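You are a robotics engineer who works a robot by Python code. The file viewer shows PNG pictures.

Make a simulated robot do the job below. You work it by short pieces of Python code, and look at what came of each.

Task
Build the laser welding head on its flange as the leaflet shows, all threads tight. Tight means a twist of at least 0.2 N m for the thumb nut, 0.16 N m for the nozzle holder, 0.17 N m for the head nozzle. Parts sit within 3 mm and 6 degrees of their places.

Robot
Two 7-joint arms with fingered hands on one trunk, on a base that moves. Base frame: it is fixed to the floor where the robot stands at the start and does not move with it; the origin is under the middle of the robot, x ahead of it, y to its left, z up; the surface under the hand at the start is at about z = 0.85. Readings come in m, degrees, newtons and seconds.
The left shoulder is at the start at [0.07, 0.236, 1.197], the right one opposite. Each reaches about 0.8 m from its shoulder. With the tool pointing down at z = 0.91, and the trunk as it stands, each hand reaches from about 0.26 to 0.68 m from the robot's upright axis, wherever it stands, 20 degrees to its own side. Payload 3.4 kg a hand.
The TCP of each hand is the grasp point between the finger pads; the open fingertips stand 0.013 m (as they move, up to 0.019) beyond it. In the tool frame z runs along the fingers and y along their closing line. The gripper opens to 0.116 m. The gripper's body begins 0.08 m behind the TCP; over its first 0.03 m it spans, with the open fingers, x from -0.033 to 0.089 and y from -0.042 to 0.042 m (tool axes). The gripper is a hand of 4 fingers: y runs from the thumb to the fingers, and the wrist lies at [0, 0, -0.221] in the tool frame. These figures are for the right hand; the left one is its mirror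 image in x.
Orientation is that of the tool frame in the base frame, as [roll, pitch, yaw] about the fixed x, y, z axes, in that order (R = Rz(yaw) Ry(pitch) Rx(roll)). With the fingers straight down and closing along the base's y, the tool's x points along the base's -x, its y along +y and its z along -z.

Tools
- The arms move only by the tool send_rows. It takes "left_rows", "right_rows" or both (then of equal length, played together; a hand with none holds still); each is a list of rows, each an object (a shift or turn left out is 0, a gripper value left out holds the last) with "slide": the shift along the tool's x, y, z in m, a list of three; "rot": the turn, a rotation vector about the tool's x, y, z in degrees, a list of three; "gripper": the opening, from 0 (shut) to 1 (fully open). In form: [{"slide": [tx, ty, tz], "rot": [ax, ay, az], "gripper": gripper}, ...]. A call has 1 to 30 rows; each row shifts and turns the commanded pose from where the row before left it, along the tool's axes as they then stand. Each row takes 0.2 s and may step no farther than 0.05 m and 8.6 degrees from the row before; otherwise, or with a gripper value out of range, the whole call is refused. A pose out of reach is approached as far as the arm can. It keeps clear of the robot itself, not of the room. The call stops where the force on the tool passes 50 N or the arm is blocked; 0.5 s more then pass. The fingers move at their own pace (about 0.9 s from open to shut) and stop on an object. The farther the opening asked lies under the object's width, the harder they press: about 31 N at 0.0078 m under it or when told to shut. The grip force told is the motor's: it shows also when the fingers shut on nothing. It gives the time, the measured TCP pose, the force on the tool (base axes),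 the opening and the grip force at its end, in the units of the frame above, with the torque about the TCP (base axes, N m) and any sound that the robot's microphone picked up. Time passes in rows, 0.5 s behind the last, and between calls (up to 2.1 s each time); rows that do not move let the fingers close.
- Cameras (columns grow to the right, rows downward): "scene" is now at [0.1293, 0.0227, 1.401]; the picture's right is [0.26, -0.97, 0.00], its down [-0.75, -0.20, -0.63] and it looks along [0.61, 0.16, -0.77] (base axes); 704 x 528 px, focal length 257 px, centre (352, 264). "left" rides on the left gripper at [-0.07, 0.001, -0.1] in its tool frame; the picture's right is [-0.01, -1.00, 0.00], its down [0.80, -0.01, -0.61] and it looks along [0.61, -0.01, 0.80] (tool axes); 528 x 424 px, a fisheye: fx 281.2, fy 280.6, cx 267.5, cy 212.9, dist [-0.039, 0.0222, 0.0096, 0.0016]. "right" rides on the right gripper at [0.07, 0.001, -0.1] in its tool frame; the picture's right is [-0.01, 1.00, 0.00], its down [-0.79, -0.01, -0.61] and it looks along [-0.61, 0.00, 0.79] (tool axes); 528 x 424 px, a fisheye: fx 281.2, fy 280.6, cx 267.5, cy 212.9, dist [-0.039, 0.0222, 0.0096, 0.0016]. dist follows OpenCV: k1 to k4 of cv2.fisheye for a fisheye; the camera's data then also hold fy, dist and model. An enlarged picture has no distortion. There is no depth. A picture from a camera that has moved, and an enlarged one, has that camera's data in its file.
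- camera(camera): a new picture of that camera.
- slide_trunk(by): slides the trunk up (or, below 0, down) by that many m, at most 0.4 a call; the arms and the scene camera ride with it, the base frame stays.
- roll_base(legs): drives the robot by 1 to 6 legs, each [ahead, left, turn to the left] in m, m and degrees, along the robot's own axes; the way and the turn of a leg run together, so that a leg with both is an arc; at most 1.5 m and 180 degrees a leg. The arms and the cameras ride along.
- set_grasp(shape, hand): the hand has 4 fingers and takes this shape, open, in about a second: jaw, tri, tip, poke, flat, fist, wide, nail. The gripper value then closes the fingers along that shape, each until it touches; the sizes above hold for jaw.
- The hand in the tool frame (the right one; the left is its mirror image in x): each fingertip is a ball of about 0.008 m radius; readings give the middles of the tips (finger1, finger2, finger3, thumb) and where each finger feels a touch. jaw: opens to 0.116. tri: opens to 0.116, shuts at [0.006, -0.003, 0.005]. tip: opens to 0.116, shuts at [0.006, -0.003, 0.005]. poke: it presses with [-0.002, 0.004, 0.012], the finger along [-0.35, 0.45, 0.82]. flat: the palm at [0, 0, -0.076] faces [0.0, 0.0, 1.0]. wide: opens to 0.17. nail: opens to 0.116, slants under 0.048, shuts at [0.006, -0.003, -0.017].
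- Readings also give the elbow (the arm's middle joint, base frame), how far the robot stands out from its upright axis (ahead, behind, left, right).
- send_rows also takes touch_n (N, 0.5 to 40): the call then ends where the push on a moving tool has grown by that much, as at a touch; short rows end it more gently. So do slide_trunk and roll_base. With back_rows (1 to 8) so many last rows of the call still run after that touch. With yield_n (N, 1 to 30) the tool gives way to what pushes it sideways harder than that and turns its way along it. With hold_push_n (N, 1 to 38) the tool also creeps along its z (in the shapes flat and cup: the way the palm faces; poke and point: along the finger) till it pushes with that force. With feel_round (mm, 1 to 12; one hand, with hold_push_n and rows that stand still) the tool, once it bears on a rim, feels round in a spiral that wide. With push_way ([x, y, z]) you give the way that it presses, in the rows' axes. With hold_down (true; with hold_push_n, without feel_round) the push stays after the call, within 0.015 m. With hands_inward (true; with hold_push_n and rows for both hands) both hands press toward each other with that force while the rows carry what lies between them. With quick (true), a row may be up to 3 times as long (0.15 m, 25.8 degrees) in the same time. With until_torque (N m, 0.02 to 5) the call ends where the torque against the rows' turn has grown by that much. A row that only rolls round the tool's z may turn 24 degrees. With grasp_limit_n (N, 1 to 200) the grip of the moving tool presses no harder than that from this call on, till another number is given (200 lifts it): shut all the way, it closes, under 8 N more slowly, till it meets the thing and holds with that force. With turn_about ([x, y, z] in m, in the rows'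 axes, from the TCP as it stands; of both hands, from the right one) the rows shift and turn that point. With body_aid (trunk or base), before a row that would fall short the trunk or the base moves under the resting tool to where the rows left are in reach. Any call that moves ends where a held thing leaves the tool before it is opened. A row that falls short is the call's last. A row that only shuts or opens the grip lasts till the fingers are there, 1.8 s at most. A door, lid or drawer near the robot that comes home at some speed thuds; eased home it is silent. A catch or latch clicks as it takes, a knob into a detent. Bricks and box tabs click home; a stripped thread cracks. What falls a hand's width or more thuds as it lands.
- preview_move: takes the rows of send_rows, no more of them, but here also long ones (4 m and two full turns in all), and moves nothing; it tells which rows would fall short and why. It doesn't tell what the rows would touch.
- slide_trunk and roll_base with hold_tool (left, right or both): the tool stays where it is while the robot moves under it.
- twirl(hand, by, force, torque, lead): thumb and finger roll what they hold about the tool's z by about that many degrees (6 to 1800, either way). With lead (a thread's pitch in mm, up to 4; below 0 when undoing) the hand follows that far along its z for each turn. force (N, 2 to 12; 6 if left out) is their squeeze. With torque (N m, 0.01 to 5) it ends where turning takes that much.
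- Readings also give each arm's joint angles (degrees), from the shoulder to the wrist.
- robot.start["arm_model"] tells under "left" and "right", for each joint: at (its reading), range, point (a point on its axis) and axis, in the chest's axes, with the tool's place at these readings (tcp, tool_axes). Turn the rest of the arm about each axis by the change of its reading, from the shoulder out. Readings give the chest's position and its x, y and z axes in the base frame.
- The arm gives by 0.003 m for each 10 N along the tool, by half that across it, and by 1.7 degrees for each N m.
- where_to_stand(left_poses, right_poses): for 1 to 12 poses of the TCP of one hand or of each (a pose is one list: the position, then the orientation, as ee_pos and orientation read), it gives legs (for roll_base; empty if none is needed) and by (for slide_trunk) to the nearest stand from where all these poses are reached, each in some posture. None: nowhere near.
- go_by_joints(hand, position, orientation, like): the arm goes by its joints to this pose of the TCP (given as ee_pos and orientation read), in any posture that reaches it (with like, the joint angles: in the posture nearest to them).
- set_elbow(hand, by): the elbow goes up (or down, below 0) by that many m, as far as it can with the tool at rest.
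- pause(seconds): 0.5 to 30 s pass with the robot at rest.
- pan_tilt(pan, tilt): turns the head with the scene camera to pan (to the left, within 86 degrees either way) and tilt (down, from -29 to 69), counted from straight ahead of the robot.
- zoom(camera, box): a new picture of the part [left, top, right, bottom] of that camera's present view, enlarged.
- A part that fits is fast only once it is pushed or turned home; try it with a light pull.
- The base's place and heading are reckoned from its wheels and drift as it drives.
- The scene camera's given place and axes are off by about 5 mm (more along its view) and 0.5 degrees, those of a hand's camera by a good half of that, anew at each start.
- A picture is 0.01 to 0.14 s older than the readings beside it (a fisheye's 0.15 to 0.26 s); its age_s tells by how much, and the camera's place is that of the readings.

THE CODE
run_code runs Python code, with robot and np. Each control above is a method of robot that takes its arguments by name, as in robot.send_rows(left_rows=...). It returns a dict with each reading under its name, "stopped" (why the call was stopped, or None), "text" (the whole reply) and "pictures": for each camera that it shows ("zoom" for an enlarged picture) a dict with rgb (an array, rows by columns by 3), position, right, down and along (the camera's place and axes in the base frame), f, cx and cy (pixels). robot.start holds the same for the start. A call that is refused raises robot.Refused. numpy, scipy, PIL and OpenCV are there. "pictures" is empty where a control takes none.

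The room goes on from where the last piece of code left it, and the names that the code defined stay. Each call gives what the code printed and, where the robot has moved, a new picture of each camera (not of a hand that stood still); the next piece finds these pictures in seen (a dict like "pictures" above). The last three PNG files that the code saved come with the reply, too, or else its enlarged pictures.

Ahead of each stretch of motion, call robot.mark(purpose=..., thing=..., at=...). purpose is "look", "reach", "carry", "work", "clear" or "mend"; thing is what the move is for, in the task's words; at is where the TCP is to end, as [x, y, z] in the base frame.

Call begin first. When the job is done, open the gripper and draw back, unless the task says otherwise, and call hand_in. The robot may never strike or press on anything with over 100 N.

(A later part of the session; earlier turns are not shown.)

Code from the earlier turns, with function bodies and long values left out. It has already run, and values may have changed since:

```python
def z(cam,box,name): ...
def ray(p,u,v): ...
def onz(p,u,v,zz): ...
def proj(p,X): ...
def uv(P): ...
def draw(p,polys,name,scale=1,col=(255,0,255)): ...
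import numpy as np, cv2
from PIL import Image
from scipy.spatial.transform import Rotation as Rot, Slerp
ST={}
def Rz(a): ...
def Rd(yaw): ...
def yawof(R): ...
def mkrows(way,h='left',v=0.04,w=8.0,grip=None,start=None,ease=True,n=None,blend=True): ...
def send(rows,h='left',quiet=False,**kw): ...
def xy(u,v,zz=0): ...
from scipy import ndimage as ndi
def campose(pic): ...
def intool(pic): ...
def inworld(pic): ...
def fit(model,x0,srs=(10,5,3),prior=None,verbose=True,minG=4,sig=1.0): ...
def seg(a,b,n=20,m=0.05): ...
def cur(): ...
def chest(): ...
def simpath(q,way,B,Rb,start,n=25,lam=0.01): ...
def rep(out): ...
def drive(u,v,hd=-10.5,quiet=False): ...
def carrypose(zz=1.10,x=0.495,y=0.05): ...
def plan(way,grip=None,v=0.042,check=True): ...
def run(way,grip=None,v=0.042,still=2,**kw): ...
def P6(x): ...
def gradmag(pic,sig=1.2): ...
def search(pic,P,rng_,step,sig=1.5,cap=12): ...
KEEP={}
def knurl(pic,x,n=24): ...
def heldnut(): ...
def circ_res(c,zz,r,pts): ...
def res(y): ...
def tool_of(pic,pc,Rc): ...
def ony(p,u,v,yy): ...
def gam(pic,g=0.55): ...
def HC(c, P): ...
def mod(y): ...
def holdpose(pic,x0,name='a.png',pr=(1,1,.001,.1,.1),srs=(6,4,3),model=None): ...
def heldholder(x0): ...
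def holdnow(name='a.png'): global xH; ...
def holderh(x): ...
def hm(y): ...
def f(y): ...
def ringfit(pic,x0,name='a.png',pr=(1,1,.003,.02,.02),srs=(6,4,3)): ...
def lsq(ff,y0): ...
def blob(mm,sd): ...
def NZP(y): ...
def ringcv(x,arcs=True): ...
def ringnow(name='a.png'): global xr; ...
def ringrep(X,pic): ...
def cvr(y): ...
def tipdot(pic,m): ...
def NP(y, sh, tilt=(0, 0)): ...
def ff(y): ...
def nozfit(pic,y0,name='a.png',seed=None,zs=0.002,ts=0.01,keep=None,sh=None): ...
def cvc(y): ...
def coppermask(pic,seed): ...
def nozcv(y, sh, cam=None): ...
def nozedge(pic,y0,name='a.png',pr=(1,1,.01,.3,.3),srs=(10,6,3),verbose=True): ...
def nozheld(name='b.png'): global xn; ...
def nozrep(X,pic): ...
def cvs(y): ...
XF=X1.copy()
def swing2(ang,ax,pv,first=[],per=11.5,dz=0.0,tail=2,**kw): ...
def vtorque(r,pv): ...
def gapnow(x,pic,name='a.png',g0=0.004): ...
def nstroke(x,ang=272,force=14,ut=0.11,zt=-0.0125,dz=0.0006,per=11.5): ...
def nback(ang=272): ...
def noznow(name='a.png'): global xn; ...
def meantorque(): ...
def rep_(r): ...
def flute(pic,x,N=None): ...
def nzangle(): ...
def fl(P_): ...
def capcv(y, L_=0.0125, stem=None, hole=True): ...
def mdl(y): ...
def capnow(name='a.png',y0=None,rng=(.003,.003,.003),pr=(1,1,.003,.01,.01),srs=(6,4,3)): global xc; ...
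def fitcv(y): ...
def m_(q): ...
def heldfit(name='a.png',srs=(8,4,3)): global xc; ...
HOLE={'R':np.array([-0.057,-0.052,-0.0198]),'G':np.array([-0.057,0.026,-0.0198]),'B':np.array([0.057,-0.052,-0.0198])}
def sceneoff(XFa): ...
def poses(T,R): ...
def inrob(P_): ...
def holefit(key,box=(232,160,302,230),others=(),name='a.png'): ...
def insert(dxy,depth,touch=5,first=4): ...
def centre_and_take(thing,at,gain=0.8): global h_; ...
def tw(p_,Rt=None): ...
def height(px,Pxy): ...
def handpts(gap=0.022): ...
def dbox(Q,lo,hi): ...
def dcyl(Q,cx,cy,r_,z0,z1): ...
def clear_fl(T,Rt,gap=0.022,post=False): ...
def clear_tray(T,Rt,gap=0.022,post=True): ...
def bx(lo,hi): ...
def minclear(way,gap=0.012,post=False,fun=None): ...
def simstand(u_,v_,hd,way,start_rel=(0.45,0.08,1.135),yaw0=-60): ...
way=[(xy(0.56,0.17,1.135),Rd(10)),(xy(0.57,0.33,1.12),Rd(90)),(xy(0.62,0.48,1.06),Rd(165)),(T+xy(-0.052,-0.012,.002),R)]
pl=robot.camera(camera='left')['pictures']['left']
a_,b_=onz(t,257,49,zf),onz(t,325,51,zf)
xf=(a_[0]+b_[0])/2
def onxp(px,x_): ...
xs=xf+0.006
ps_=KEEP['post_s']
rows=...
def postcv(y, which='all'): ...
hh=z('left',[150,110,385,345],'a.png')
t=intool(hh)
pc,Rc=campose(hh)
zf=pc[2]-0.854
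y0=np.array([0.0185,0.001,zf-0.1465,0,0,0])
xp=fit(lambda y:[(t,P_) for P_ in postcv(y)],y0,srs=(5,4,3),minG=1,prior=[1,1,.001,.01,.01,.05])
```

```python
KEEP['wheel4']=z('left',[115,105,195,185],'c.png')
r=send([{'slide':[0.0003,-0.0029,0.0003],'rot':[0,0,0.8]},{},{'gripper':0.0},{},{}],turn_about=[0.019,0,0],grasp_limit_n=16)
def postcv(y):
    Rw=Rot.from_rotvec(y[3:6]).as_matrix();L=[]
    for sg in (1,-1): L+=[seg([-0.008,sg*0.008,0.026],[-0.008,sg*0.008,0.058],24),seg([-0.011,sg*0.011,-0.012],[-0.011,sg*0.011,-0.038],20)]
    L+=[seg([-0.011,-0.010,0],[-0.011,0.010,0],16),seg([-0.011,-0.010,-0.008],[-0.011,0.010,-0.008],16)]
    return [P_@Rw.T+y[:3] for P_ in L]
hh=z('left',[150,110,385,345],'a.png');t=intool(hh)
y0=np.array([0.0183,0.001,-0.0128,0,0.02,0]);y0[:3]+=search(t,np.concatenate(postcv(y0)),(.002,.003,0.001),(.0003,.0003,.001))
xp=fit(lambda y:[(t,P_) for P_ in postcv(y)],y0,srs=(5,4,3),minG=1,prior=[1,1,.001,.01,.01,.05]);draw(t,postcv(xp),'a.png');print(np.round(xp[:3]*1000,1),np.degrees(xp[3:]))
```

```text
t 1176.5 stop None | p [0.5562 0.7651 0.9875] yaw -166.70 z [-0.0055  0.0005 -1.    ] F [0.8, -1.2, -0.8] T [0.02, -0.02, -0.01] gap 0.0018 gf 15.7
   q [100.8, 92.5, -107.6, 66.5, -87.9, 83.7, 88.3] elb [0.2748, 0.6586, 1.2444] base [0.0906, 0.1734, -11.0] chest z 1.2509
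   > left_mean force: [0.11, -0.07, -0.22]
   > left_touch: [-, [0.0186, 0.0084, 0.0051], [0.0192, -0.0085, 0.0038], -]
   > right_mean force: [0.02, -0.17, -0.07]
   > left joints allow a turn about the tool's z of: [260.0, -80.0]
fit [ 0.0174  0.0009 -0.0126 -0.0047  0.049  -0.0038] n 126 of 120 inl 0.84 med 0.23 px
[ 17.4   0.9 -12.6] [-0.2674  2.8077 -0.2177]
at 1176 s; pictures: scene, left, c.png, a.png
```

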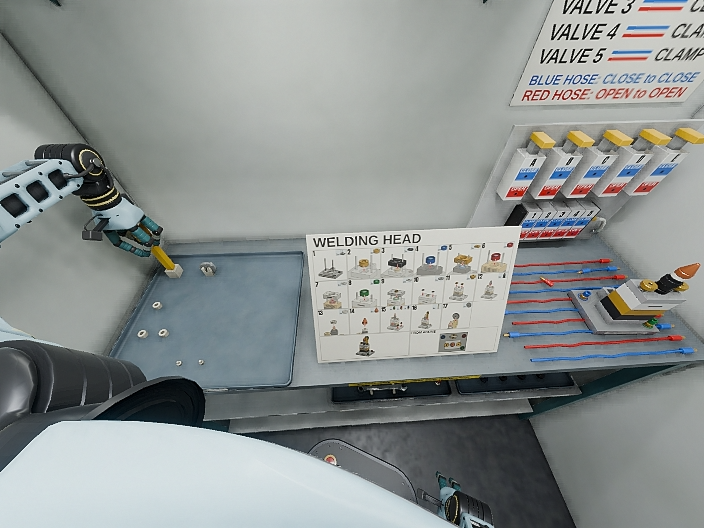

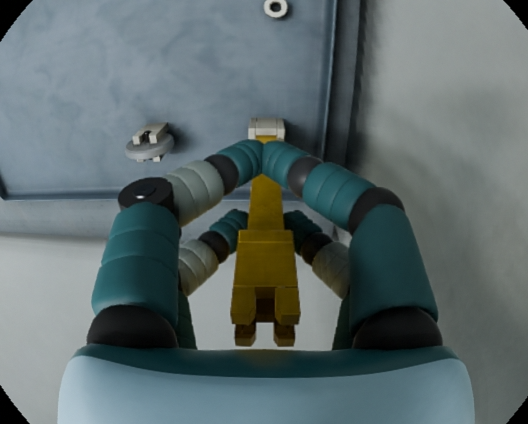

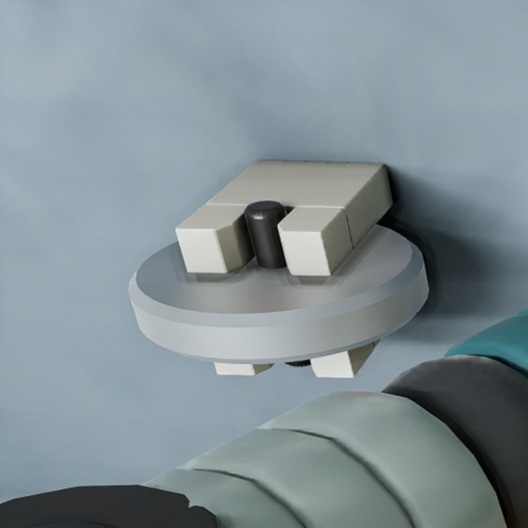

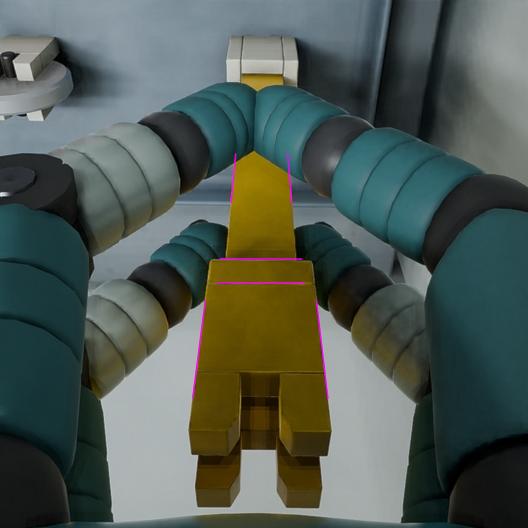

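```python
robot.mark(purpose='carry',thing='post',at=[0.735,-0.40,1.005])
r=send([{'slide':[0,0,-s_]} for s_ in (0.003,0.005,0.005,0.005,0.005,0.005,0.005,0.005)]+[{},{}],touch_n=12)
hh=z('left',[225,85,305,165],'a.png')
h2=z('left',[150,110,385,345],'b.png')
```

```text
t 1179.4 stop None | p [0.5551 0.766  1.0246] yaw -166.70 z [-0.0055  0.0005 -1.    ] F [0.2, -0.2, -1.3] T [-0.01, 0.02, 0.0] gap 0.0018 gf 15.9
   q [103.2, 93.3, -102.4, 67.4, -91.2, 90.6, 88.5] elb [0.2676, 0.6581, 1.2485] base [0.0906, 0.1734, -11.0] chest z 1.2509
   > left_mean force: [-0.31, 0.05, -1.19]
   > left_touch: [-, [0.0187, 0.0073, 0.004], [0.0189, -0.0084, 0.0044], -]
   > right_mean force: [0.17, -0.01, -0.05]
   > left joints allow a turn about the tool's z of: [260.0, -80.0]
at 1179 s; pictures: scene, left, a.png, b.png
```

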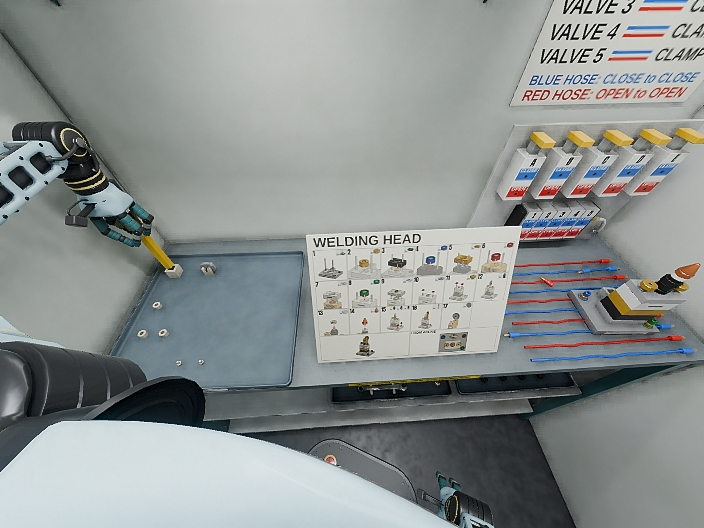

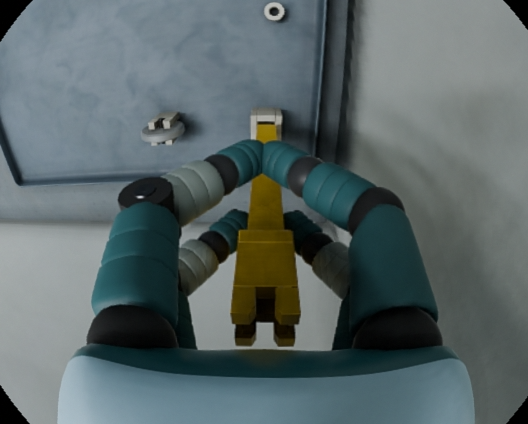

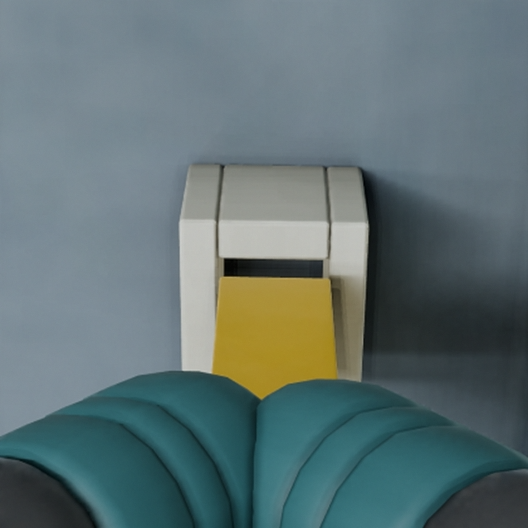

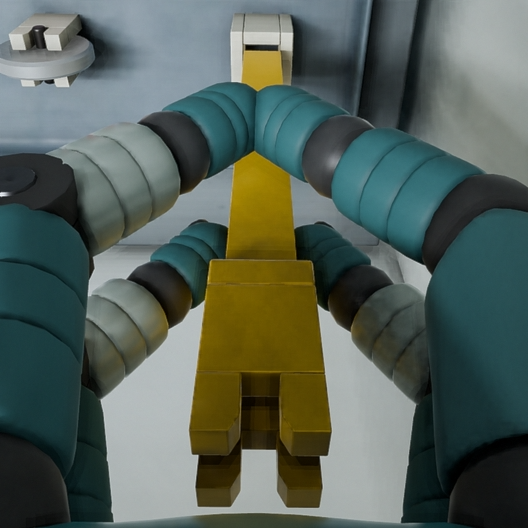

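```python
LP=0.1465
def footcv(y):
    Rw=Rot.from_rotvec(y[3:6]).as_matrix();L=[seg([-0.008,-0.007,LP],[-0.008,0.007,LP],24)]
    for sg in (1,-1): L+=[seg([-0.008,sg*0.008,LP-0.002],[-0.008,sg*0.008,LP-0.028],20)]
    return [P_@Rw.T+y[:3] for P_ in L]
def heldpost(names=('a.png','b.png'),srs=(8,4,3)):
    global xp
    h1=z('left',[225,85,305,165],names[0]);h2=z('left',[190,160,345,315],names[1]);t1,t2=intool(h1),intool(h2)
    y=xp.copy();Gm=gradmag(t1,1.5);best=(-1,y)
    for ax_ in np.arange(-0.06,0.061,0.002):
        for ay_ in np.arange(-0.03,0.031,0.002):
            y2=y.copy();y2[4]+=ax_;y2[3]+=ay_;q=proj(t1,np.concatenate(footcv(y2)));sc=np.minimum(ndi.map_coordinates(Gm,[q[:,1]-.5,q[:,0]-.5],order=1),8).mean()
            g_=t1['rgb'][int(np.clip(q[12,1]+8,0,527)),int(np.clip(q[12,0],0,527))].astype(float)
            if sc>best[0] and g_[0]>1.5*g_[2]: best=(sc,y2)
    xp=fit(lambda y:[(t1,P_) for P_ in footcv(y)]+[(t2,P_) for P_ in postcv(y)],best[1],srs=srs,minG=1,prior=[.001,1,.001,.1,.1,.05],verbose=False)
    draw(t1,footcv(xp),names[0]);draw(t2,postcv(xp),names[1]);ft=xp[:3]+Rot.from_rotvec(xp[3:]).as_matrix()@[0,0,LP]
    print('fork underside',np.round(xp[:3]*1000,1),'rot',np.round(np.degrees(xp[3:]),1),'foot',np.round(ft*1000,1));return ft
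xp[4]=0.01;tip=heldpost()
t1=intool(hh);pc,Rc=campose(hh);zs_=pc[2]-0.854-0.028
print('stand inner near edge',onz(t1,224,259,zs_),onz(t1,324,260,zs_),'outer',onz(t1,180,220,zs_),onz(t1,367,223,zs_))
```

```text
fork underside [ 16.6   1.  -13.2] rot [-0.3  1.1  0.4] foot [ 19.5   1.7 133.3]
stand inner near edge [0.012  0.0094 0.1424] [ 0.012  -0.0056  0.1424] outer [0.0062 0.0159 0.1424] [ 0.0064 -0.0119  0.1424]
at 1179 s; pictures: a.png, b.png
```

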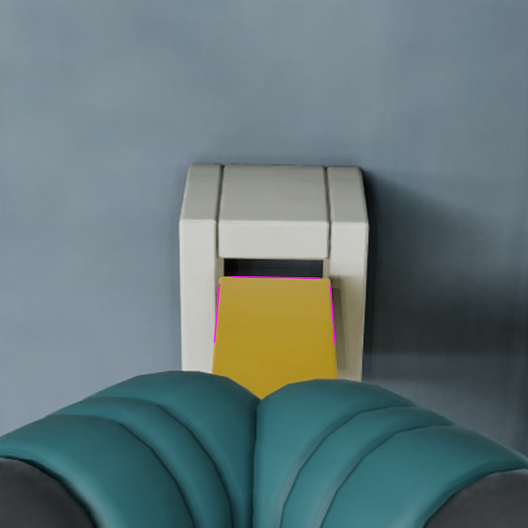

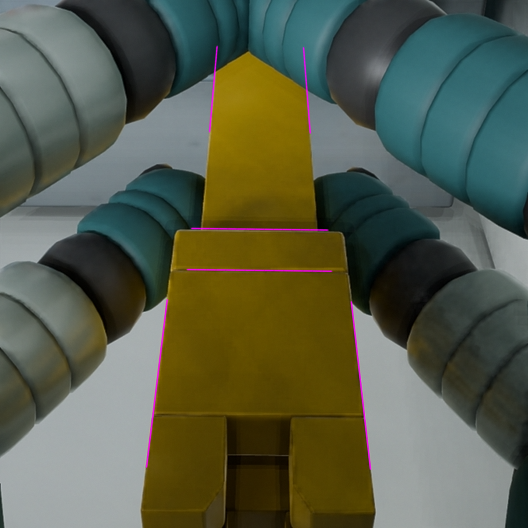

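```python
pc,Rc=cur()
way=[(pc+xy(-0.015,-0.015,0.03),Rd(190)),(xy(0.64,0.50,1.11),Rd(150)),(xy(0.54,0.32,1.15),Rd(70)),(carrypose(1.165,0.41,0.09),Rd(10.5))]
rows,ok=plan(way,v=0.04)
B_,Rb_=chest();q_,out_=simpath(ST['left_joint angles'],way,B_,Rb_,cur())
nl=np.array([-(1.107-0.85),0,0.16]);nl/=np.linalg.norm(nl)
print('foot to leaflet',min([((uv(o[4]+o[5]@tip)-[0.475,0,0.85])@nl) for o in out_ if uv(o[4]+o[5]@tip)[1]<0.22]))
print(minclear(way,0.012,False,clear_tray))
```

```text
q end [104.  34. -81. 106. -74. 103.   6.] q2max 109 q1min 94 q4max 136 q5min -94 q6max 110 q7 6..89 elbow vmax 0.594 err 0.0000 leaf 0.059
   26 every row is in reach
foot to leaflet 0.04987687575449863
{'lwall': '21(prox)', 'rim': '150(nail)', 'back': '54(wrist)', 'floor': '158(nail)'}
at 1179 s; pictures: scene
```

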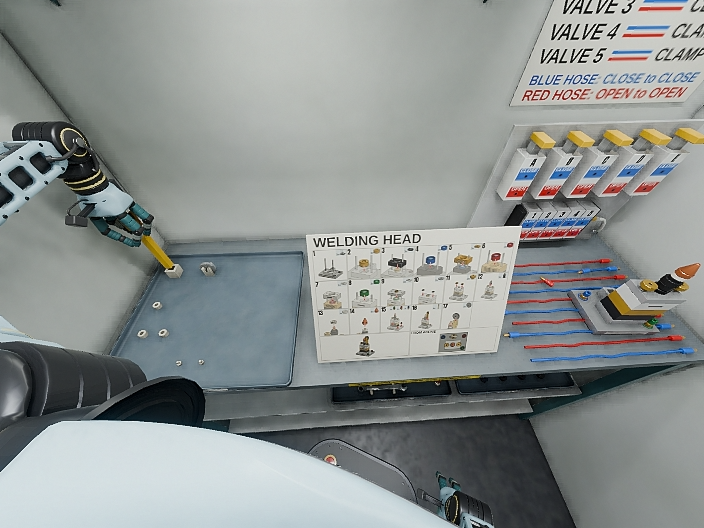

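```python
r=send(rows+[{}])
tip=heldpost()
```

```text
t 1185.5 stop None | p [0.5094 0.1846 1.1691] yaw 10.40 z [ 0.0106  0.0002 -0.9999] F [0.4, -0.7, -1.8] T [0.03, -0.02, -0.01] gap 0.0017 gf 15.9
   q [109.1, 34.8, -85.5, 106.6, -71.1, 99.9, 5.4] elb [0.4513, 0.4751, 1.3269] base [0.0906, 0.1734, -11.0] chest z 1.2493
   > left_touch: [-, [0.019, 0.0084, 0.0048], [0.0188, -0.0079, 0.004], -]
   > left joints allow a turn about the tool's z of: [180.0, -200.0]
fork underside [ 16.4   1.  -13.3] rot [-0.1  1.6  0.6] foot [ 20.5   1.4 133.1]
at 1186 s; pictures: scene, left, a.png, b.png
```

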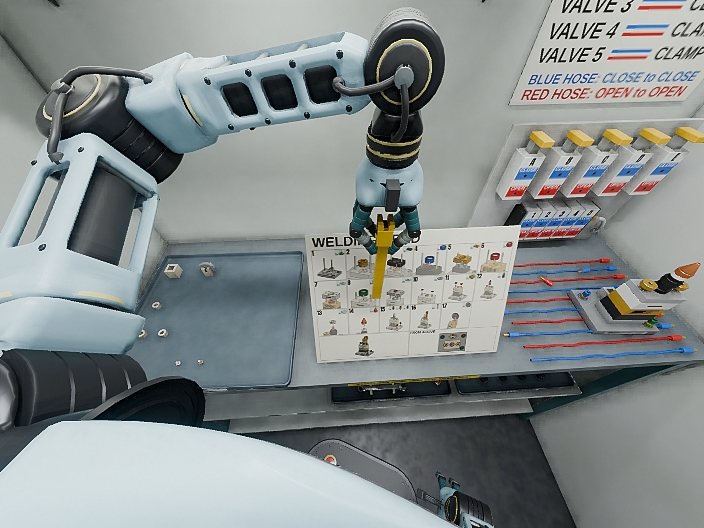

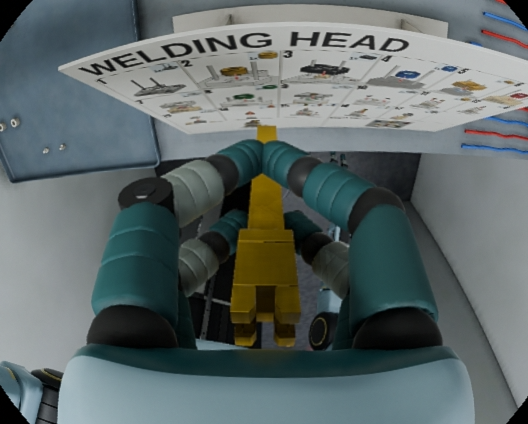

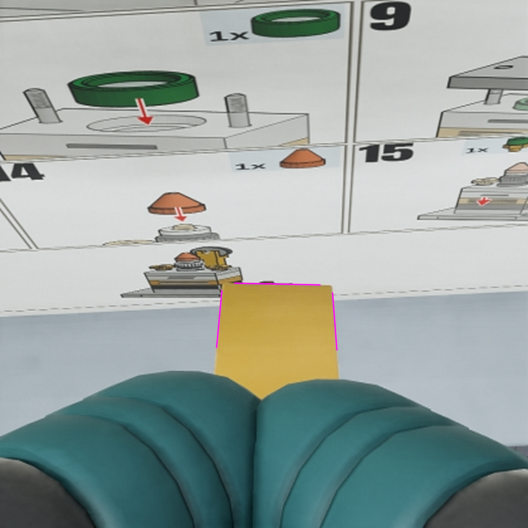

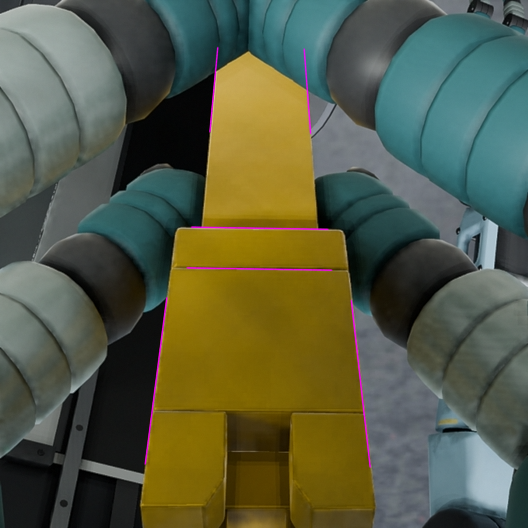

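```python
r=drive(0.115,-0.36)
tip=heldpost()
d=sceneoff(XF)-P6(XF)[1]@[0.0037,-0.0048,0];print(d)
pc,Rc=cur();print(fl(pc+Rc@tip),yawof(Rc))
```

```text
base [ 0.1183 -0.3542] -11.1 stop None t 1202.8 []
fork underside [ 16.3   1.  -13.4] rot [-0.1  1.7  0.6] foot [ 20.6   1.4 133. ]
G score 0.94 off (flange, mm) [ 0.1 -5.1  0. ]
B score 0.96 off (flange, mm) [ 1.1 -5.3  0. ]
[ 0.0009 -0.003   0.    ]
[122.2  31.1 146.8] 10.25974595630536
at 1203 s; pictures: scene, right, left, a.png, b.png, c.png
```

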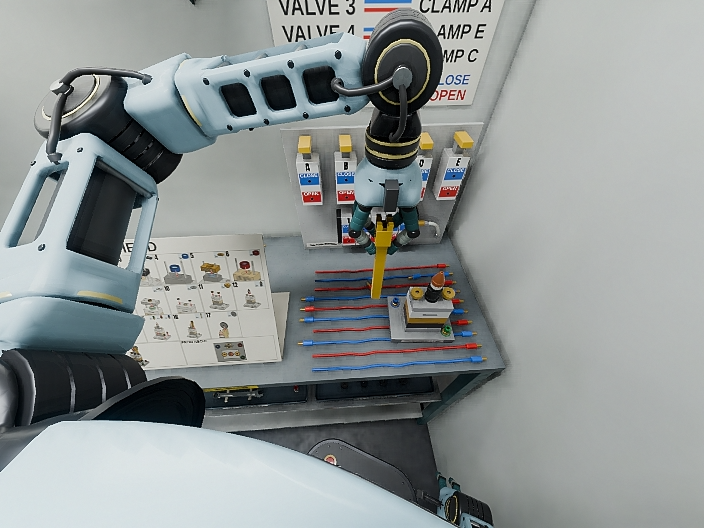

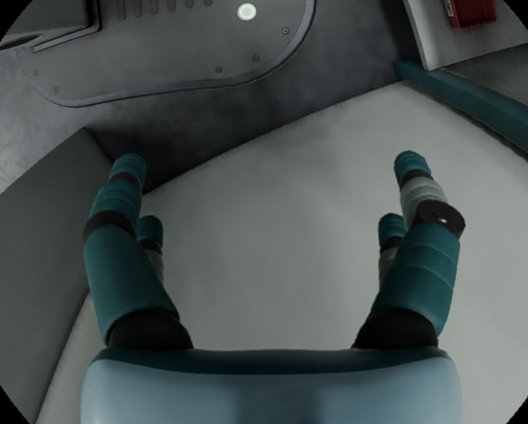

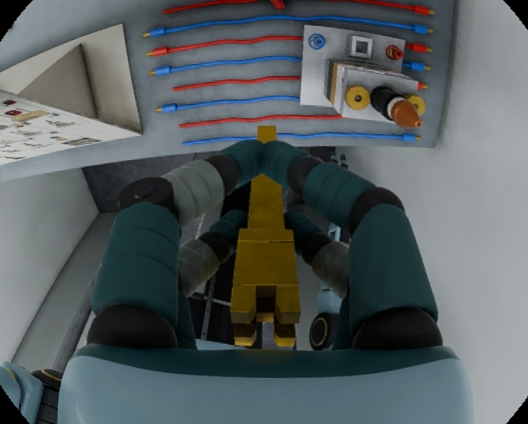

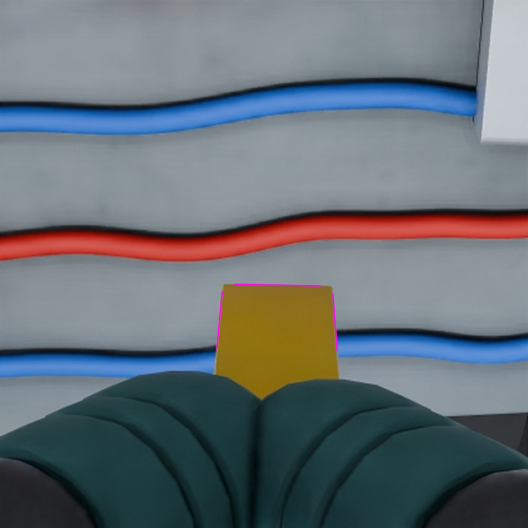

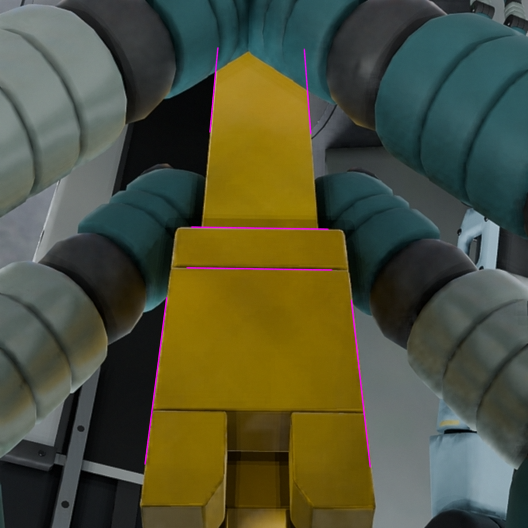

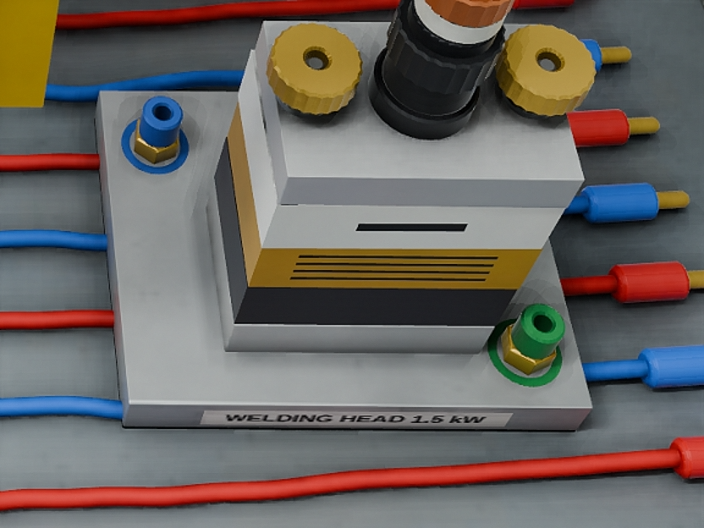

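```python
import inspect
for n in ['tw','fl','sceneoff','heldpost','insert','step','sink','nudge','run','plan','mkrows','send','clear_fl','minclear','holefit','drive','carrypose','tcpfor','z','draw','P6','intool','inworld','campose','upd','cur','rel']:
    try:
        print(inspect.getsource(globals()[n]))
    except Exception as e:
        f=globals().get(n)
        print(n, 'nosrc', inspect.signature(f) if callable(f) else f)
print(XF, d, tip, xp)
print(cur())
```

```text
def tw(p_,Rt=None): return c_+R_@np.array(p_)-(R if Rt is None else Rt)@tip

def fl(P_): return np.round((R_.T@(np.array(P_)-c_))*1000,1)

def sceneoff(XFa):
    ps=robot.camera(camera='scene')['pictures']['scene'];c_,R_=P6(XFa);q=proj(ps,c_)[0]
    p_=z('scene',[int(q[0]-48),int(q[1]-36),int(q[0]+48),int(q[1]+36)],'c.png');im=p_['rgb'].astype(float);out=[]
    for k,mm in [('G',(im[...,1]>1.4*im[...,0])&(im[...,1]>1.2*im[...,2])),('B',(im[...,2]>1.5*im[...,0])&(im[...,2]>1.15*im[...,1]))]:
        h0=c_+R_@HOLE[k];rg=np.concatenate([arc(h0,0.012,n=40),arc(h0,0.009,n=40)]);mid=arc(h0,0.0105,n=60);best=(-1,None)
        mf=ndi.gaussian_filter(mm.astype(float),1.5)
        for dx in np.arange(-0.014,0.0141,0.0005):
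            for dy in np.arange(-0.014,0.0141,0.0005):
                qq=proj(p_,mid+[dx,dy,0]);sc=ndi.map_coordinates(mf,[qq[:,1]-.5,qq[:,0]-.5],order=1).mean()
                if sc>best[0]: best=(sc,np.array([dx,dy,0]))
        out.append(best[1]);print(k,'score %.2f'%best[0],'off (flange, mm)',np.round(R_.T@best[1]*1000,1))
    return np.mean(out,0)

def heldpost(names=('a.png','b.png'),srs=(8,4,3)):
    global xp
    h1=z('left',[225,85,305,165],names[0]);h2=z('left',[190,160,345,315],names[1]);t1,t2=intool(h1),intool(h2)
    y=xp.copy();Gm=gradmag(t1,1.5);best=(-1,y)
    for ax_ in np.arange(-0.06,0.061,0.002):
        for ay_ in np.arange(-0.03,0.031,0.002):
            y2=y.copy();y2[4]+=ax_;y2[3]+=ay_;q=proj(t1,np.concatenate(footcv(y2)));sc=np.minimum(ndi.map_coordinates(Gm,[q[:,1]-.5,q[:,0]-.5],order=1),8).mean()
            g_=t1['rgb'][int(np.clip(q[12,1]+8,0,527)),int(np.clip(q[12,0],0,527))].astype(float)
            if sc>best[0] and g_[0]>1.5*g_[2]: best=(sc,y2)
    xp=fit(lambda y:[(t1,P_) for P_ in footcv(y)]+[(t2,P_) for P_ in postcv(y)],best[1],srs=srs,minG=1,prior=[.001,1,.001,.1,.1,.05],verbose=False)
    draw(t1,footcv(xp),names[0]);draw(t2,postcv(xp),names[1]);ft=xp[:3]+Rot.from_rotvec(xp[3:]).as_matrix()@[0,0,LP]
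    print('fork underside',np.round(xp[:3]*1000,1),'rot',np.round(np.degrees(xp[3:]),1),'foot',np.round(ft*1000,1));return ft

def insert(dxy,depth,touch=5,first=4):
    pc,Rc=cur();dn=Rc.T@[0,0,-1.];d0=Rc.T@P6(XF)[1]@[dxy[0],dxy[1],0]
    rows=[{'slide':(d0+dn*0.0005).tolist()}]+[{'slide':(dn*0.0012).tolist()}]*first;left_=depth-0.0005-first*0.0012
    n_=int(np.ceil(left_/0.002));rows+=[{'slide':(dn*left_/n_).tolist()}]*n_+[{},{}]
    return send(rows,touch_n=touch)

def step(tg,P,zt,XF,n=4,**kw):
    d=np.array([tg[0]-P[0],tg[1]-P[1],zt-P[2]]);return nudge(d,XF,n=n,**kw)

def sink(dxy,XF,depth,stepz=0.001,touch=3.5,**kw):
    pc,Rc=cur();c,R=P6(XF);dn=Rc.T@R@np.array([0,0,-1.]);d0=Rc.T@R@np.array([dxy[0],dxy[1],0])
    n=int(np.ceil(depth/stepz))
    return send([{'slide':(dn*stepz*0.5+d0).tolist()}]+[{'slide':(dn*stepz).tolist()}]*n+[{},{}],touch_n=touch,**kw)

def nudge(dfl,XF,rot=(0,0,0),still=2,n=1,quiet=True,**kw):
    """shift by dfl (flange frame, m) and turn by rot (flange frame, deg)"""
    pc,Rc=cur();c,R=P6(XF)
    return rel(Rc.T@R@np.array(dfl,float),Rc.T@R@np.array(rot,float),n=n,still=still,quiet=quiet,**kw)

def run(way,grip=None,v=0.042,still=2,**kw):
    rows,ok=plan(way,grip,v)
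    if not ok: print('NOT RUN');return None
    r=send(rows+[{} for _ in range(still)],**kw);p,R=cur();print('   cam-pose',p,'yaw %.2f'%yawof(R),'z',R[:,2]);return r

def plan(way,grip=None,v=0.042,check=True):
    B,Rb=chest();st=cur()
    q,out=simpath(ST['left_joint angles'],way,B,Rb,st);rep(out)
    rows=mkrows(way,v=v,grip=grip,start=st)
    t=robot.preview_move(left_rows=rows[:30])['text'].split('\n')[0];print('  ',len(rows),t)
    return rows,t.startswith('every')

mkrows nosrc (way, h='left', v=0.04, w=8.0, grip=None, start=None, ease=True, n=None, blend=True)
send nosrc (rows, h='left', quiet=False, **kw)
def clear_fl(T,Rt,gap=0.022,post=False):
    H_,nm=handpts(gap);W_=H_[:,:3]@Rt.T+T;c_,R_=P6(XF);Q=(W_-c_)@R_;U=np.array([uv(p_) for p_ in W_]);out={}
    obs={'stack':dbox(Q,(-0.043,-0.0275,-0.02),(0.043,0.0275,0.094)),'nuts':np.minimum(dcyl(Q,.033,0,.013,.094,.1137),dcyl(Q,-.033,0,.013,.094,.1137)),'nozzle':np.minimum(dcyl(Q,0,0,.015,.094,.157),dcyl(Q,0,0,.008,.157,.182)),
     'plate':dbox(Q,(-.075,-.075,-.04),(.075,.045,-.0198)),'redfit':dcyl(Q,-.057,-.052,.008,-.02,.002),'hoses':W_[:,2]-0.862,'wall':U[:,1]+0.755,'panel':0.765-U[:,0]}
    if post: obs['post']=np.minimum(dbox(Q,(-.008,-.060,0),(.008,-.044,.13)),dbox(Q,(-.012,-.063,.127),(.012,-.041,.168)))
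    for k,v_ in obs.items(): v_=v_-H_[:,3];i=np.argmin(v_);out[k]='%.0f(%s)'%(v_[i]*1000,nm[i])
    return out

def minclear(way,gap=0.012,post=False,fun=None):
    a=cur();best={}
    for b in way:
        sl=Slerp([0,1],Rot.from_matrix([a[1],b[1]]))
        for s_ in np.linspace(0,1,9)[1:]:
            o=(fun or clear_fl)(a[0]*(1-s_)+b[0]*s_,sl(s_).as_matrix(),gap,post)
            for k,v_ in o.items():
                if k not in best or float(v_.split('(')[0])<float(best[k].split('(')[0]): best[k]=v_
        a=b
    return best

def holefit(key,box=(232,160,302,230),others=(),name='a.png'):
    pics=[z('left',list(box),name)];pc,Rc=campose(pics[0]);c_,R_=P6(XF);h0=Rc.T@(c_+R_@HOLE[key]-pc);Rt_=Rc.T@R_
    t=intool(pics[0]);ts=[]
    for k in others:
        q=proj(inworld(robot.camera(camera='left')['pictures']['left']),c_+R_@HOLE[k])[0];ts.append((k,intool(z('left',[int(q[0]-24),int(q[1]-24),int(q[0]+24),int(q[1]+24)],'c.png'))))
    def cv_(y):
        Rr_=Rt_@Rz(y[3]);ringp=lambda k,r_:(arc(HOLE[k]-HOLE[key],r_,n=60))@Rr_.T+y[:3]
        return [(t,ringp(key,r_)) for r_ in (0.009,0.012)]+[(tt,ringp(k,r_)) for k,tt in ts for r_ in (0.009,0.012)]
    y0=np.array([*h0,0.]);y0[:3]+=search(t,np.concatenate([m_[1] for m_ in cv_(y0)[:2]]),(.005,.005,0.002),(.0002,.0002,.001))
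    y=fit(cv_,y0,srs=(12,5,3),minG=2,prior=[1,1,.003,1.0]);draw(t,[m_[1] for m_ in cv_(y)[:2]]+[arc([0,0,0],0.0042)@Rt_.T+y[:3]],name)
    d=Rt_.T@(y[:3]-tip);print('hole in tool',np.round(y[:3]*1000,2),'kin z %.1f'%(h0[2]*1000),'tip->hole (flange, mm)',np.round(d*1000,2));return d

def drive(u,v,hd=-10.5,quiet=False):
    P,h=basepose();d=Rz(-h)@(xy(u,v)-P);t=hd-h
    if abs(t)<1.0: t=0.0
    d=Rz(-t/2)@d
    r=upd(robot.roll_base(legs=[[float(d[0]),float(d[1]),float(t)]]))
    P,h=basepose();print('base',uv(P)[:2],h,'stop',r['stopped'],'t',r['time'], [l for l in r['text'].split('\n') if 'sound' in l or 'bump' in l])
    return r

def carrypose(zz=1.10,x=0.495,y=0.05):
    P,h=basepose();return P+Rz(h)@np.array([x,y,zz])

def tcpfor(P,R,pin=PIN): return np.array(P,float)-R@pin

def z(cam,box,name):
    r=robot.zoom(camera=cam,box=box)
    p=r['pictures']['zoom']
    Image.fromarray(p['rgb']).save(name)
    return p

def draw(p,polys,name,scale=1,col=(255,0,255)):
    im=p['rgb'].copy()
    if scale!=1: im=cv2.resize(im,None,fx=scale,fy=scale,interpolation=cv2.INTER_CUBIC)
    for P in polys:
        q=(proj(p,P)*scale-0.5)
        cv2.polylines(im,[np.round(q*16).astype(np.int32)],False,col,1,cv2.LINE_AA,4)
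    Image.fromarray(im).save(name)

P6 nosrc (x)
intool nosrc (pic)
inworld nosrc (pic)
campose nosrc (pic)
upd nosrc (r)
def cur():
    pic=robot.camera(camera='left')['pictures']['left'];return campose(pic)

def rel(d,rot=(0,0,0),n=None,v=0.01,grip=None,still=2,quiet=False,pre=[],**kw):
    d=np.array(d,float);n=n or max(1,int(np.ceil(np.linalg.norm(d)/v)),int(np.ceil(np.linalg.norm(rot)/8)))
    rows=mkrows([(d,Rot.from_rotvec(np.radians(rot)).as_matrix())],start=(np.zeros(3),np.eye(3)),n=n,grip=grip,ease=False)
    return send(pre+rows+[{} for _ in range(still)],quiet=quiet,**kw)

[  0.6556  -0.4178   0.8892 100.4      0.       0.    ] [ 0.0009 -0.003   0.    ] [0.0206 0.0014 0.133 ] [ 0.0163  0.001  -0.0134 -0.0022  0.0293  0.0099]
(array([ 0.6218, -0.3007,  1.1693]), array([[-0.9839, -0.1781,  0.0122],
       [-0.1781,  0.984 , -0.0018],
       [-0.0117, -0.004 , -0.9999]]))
at 1203 s; pictures: none, as the robot has not moved
```

```python
pl=robot.camera(camera='left')['pictures']['left'];Image.fromarray(pl['rgb']).resize((1056,848),Image.BICUBIC).save('a.png')
ps=robot.camera(camera='scene')['pictures']['scene'];Image.fromarray(ps['rgb']).resize((1408,1056),Image.BICUBIC).save('b.png')
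d2=sceneoff(XF)-P6(XF)[1]@[0.0037,-0.0048,0];print(d2,HOLE)
```

```text
G score 0.94 off (flange, mm) [ 0.1 -5.1  0. ]
B score 0.96 off (flange, mm) [ 1.1 -5.3  0. ]
[ 0.0009 -0.003   0.    ] {'R': array([-0.057 , -0.052 , -0.0198]), 'G': array([-0.057 ,  0.026 , -0.0198]), 'B': array([ 0.057 , -0.052 , -0.0198])}
at 1203 s; pictures: a.png, b.png, c.png
```

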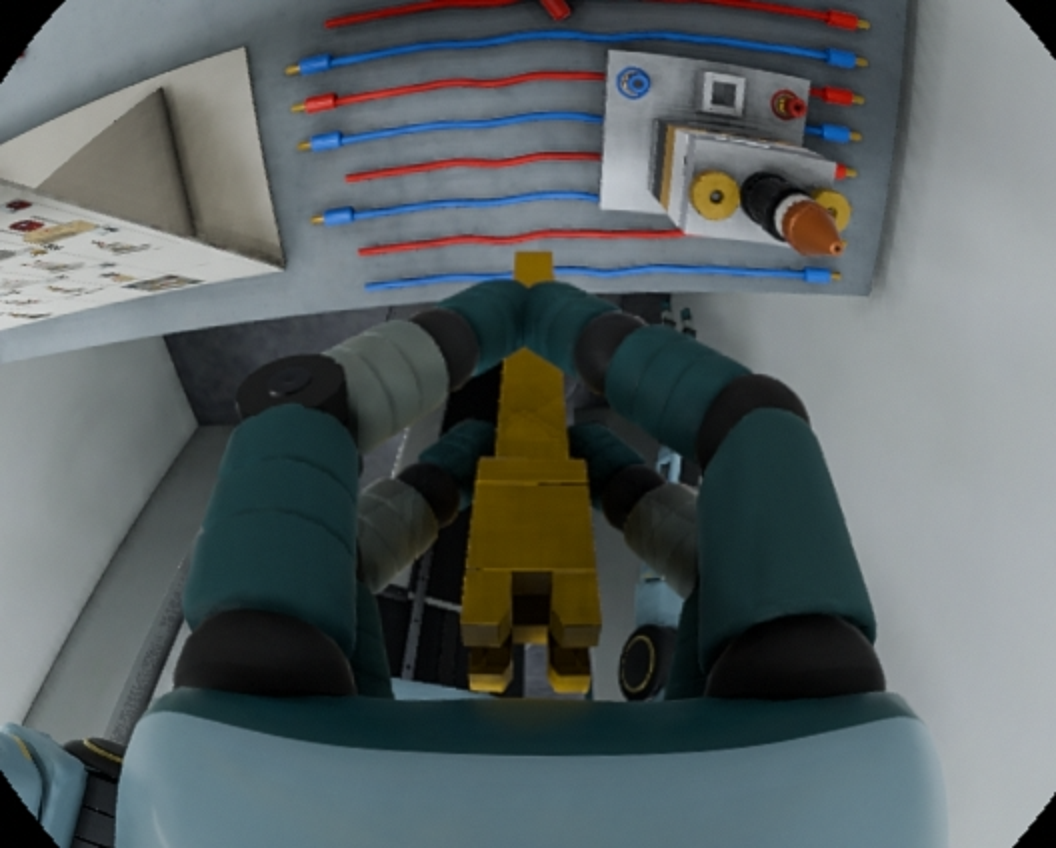

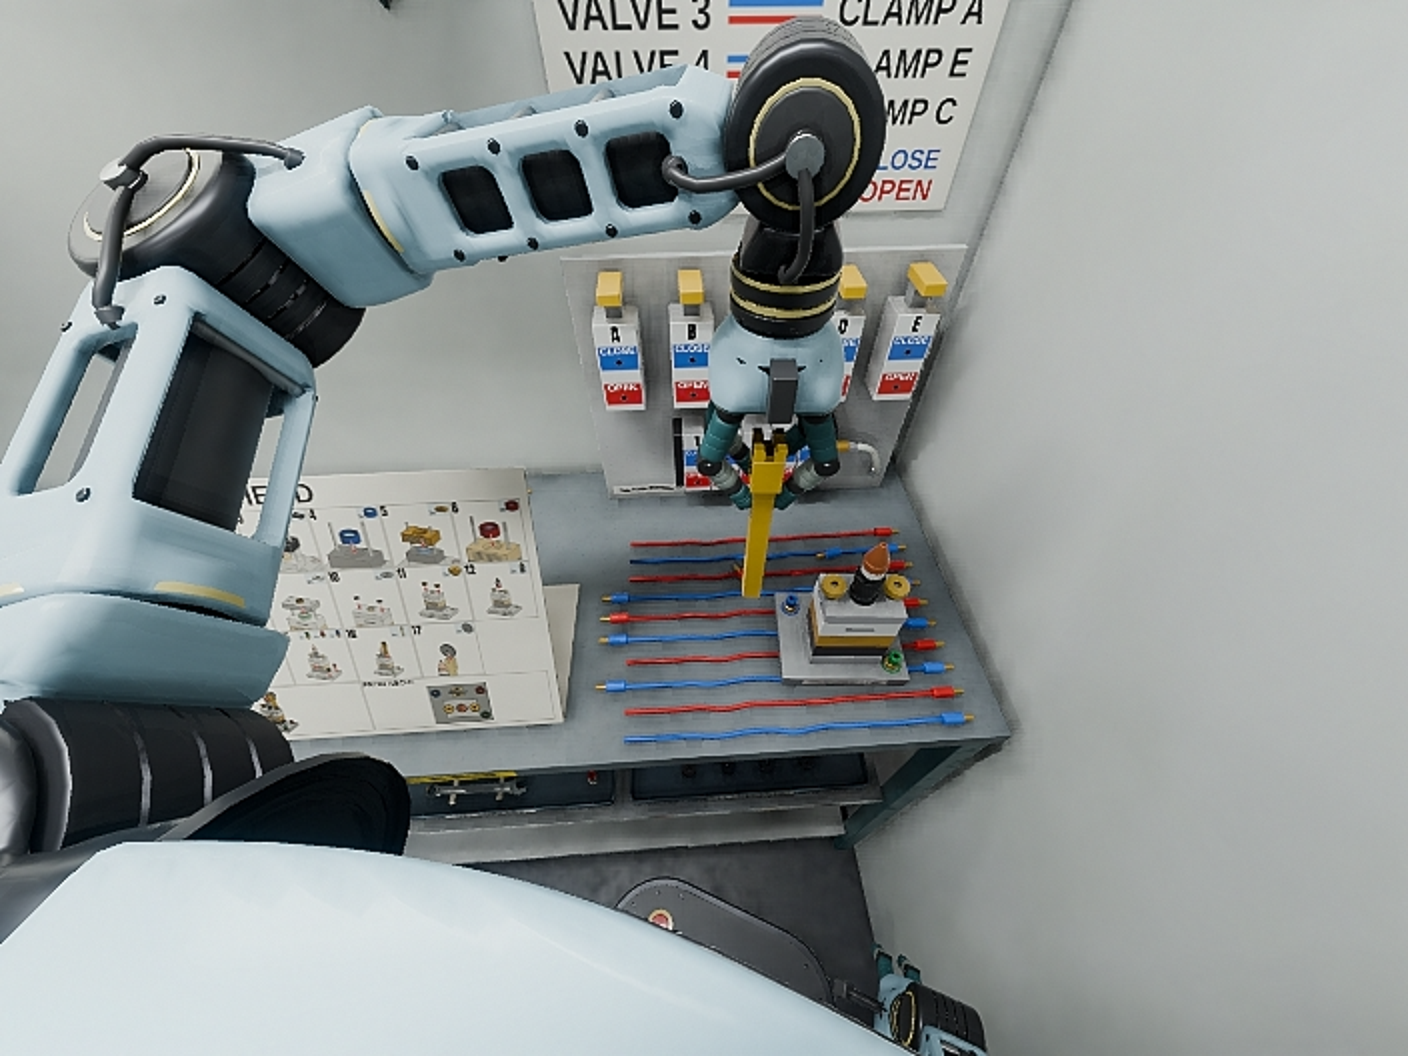

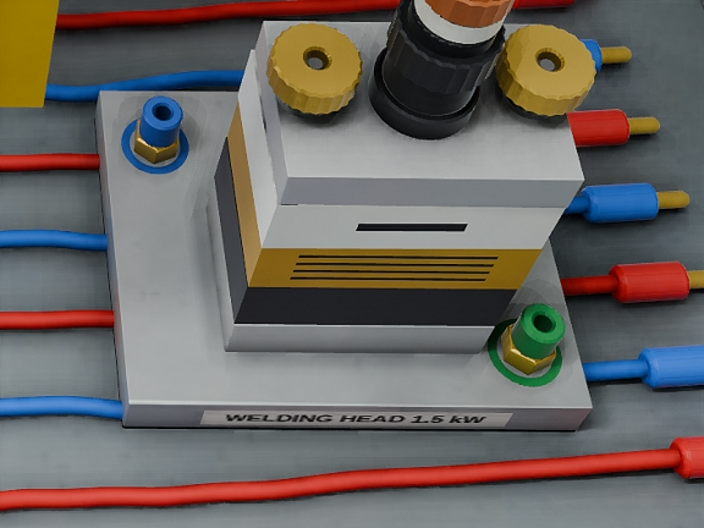

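```python
XF[:2]+=d[:2];c_,R_=P6(XF);d=np.zeros(3)
SOCK=np.array([0,-0.052,0.006])
def sq(h,zz=0,n=14):
    cs=np.array([[-h,-h,zz],[h,-h,zz],[h,h,zz],[-h,h,zz]]);return [seg(cs[i]*0.9+cs[(i+1)%4]*0.1,cs[i]*0.1+cs[(i+1)%4]*0.9,n) for i in range(4)]
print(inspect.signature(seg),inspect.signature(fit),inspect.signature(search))
pw=inworld(robot.camera(camera='left')['pictures']['left']);q=proj(pw,c_+R_@SOCK)[0];print(q)
hs=inworld(z('left',[int(q[0]-22),int(q[1]-22),int(q[0]+22),int(q[1]+22)],'a.png'))
draw(hs,[(P_+SOCK)@R_.T+c_ for P_ in sq(0.014)+sq(0.0083)],'b.png')
```

```text
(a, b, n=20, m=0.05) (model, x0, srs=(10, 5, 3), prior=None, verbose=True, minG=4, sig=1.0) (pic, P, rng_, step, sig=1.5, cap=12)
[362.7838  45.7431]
at 1203 s; pictures: a.png, b.png
```

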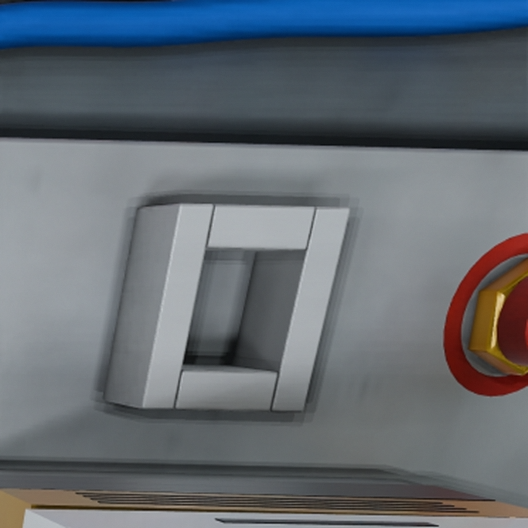

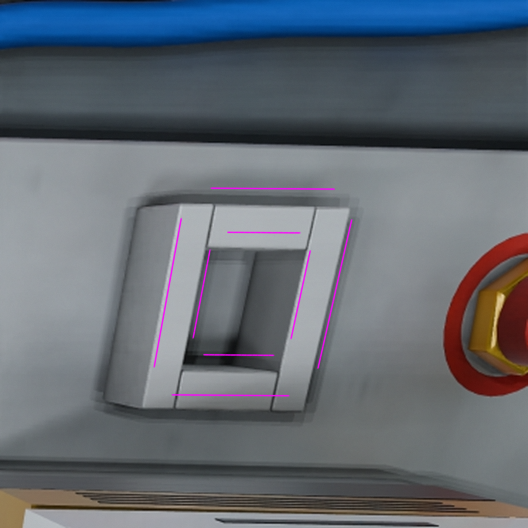

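```python
def sockcv(y): return [(P_@Rz(np.degrees(y[3])).T+SOCK+y[:3])@R_.T+c_ for P_ in sq(0.014)+sq(0.0083)]
ys=fit(lambda y:[(hs,P_) for P_ in sockcv(y)],np.array([0.0005,0.002,0,0.]),srs=(10,5,3),minG=1,prior=[1,1,.0005,1])
print(ys[:3]*1000,np.degrees(ys[3]));draw(hs,sockcv(ys),'b.png')
R=Rd(10.4);print(fl(cur()[0]+cur()[1]@tip))
way=[(tw([0.10,-0.05,0.085]),R),(tw([0.05,-0.058,0.045]),R),(tw([0.0,-0.053,0.024]),R)]
print(minclear(way,gap=0.016))
print(clear_fl(tw([0,-0.052,-0.02]),R,0.016))
rows,ok=plan(way,v=0.03)
q_,out=simpath(ST['left_joint angles'],way+[(tw([0,-0.052,-0.02]),R)],*chest(),cur());rep(out)
```

```text
fit [ 0.0004  0.0021 -0.001  -0.0109] n 116 of 112 inl 0.84 med 0.46 px
[ 0.4335  2.0938 -1.0539] -0.6267934059248342
[125.3  31.5 146.8]
{'stack': '54(nail)', 'nuts': '50(distal)', 'nozzle': '33(distal)', 'plate': '161(nail)', 'redfit': '142(nail)', 'hoses': '168(nail)', 'wall': '105(prox)', 'panel': '66(camera)'}
{'stack': '21(distal)', 'nuts': '32(middle)', 'nozzle': '31(sidebox)', 'plate': '117(nail)', 'redfit': '99(nail)', 'hoses': '124(nail)', 'wall': '106(prox)', 'panel': '76(camera)'}
  q end [ 95.   8. -94.  65. -84.  89. -11.] q2max 35 q1min 95 q4max 106 q5min -84 q6max 100 q7 -11..5 elbow vmax -0.154 err 0.0000 leaf 0.193
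   10 every row is in reach
  q end [ 91.   8. -97.  65. -86.  85. -11.] q2max 35 q1min 91 q4max 106 q5min -86 q6max 100 q7 -11..5 elbow vmax -0.154 err 0.0000 leaf 0.193
at 1203 s; pictures: scene, b.png
```

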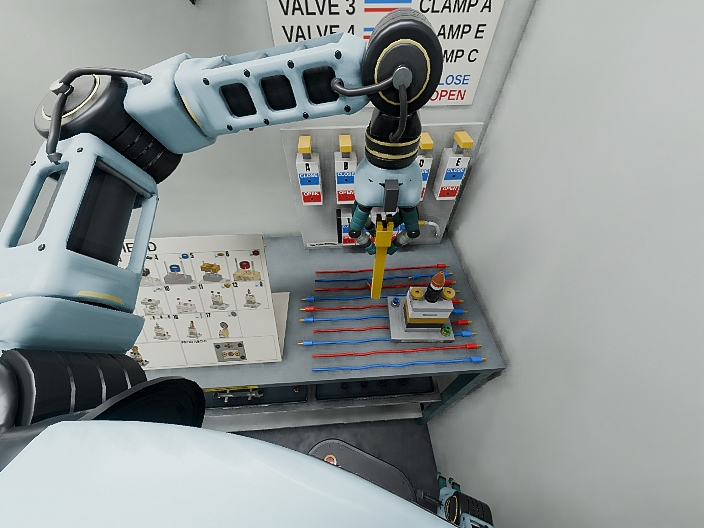

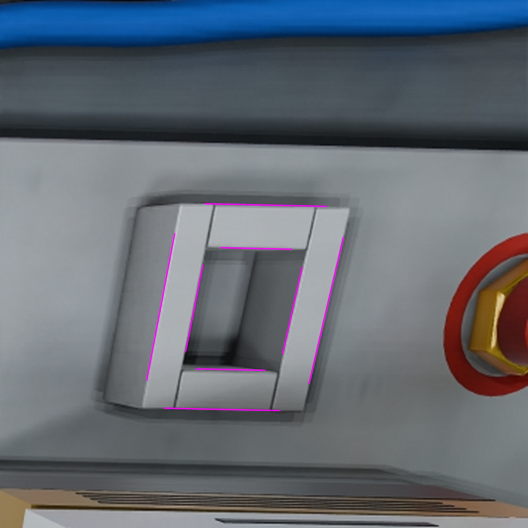

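```python
R=Rd(10.4)
way=[(tw([0.10,-0.045,0.085]),R),(tw([0.05,-0.056,0.045]),R),(tw([0.0,-0.052,0.022]),R)]
robot.mark(purpose='carry',thing='post',at=tw([0,-0.051,-0.02]).tolist())
r=run(way,v=0.03)
pc,Rc=cur();print(fl(pc+Rc@tip))
tip=heldpost()
```

```text
q end [ 95.   8. -95.  66. -84.  89. -11.] q2max 35 q1min 95 q4max 106 q5min -84 q6max 100 q7 -11..5 elbow vmax -0.154 err 0.0000 leaf 0.193
   10 every row is in reach
t 1205.2 stop None | p [ 0.73   -0.4086  1.0428] yaw 10.30 z [-0.0027  0.0048 -1.    ] F [-0.2, -0.7, -0.6] T [0.02, -0.02, 0.01] gap 0.0017 gf 16.4
   q [94.5, 7.9, -93.9, 65.2, -84.6, 89.1, -11.5] elb [0.5881, -0.1362, 1.269] base [0.2059, -0.3114, -11.1] chest z 1.2491
   > left_mean force: [0.75, -0.57, -1.69]
   > left_touch: [-, [0.0185, 0.0084, 0.0049], [0.0185, -0.0078, 0.0033], -]
   > right_mean force: [0.47, -0.12, -0.26]
   > left joints allow a turn about the tool's z of: [160.0, -180.0]
   cam-pose [ 0.7305 -0.4096  1.0432] yaw 10.35 z [-0.0017  0.0054 -1.    ]
[ -0.2 -54.   21. ]
fork underside [ 16.4   0.9 -13.3] rot [-0.   1.6  0.5] foot [ 20.6   1.  133.2]
at 1205 s; pictures: scene, left, a.png, b.png
```

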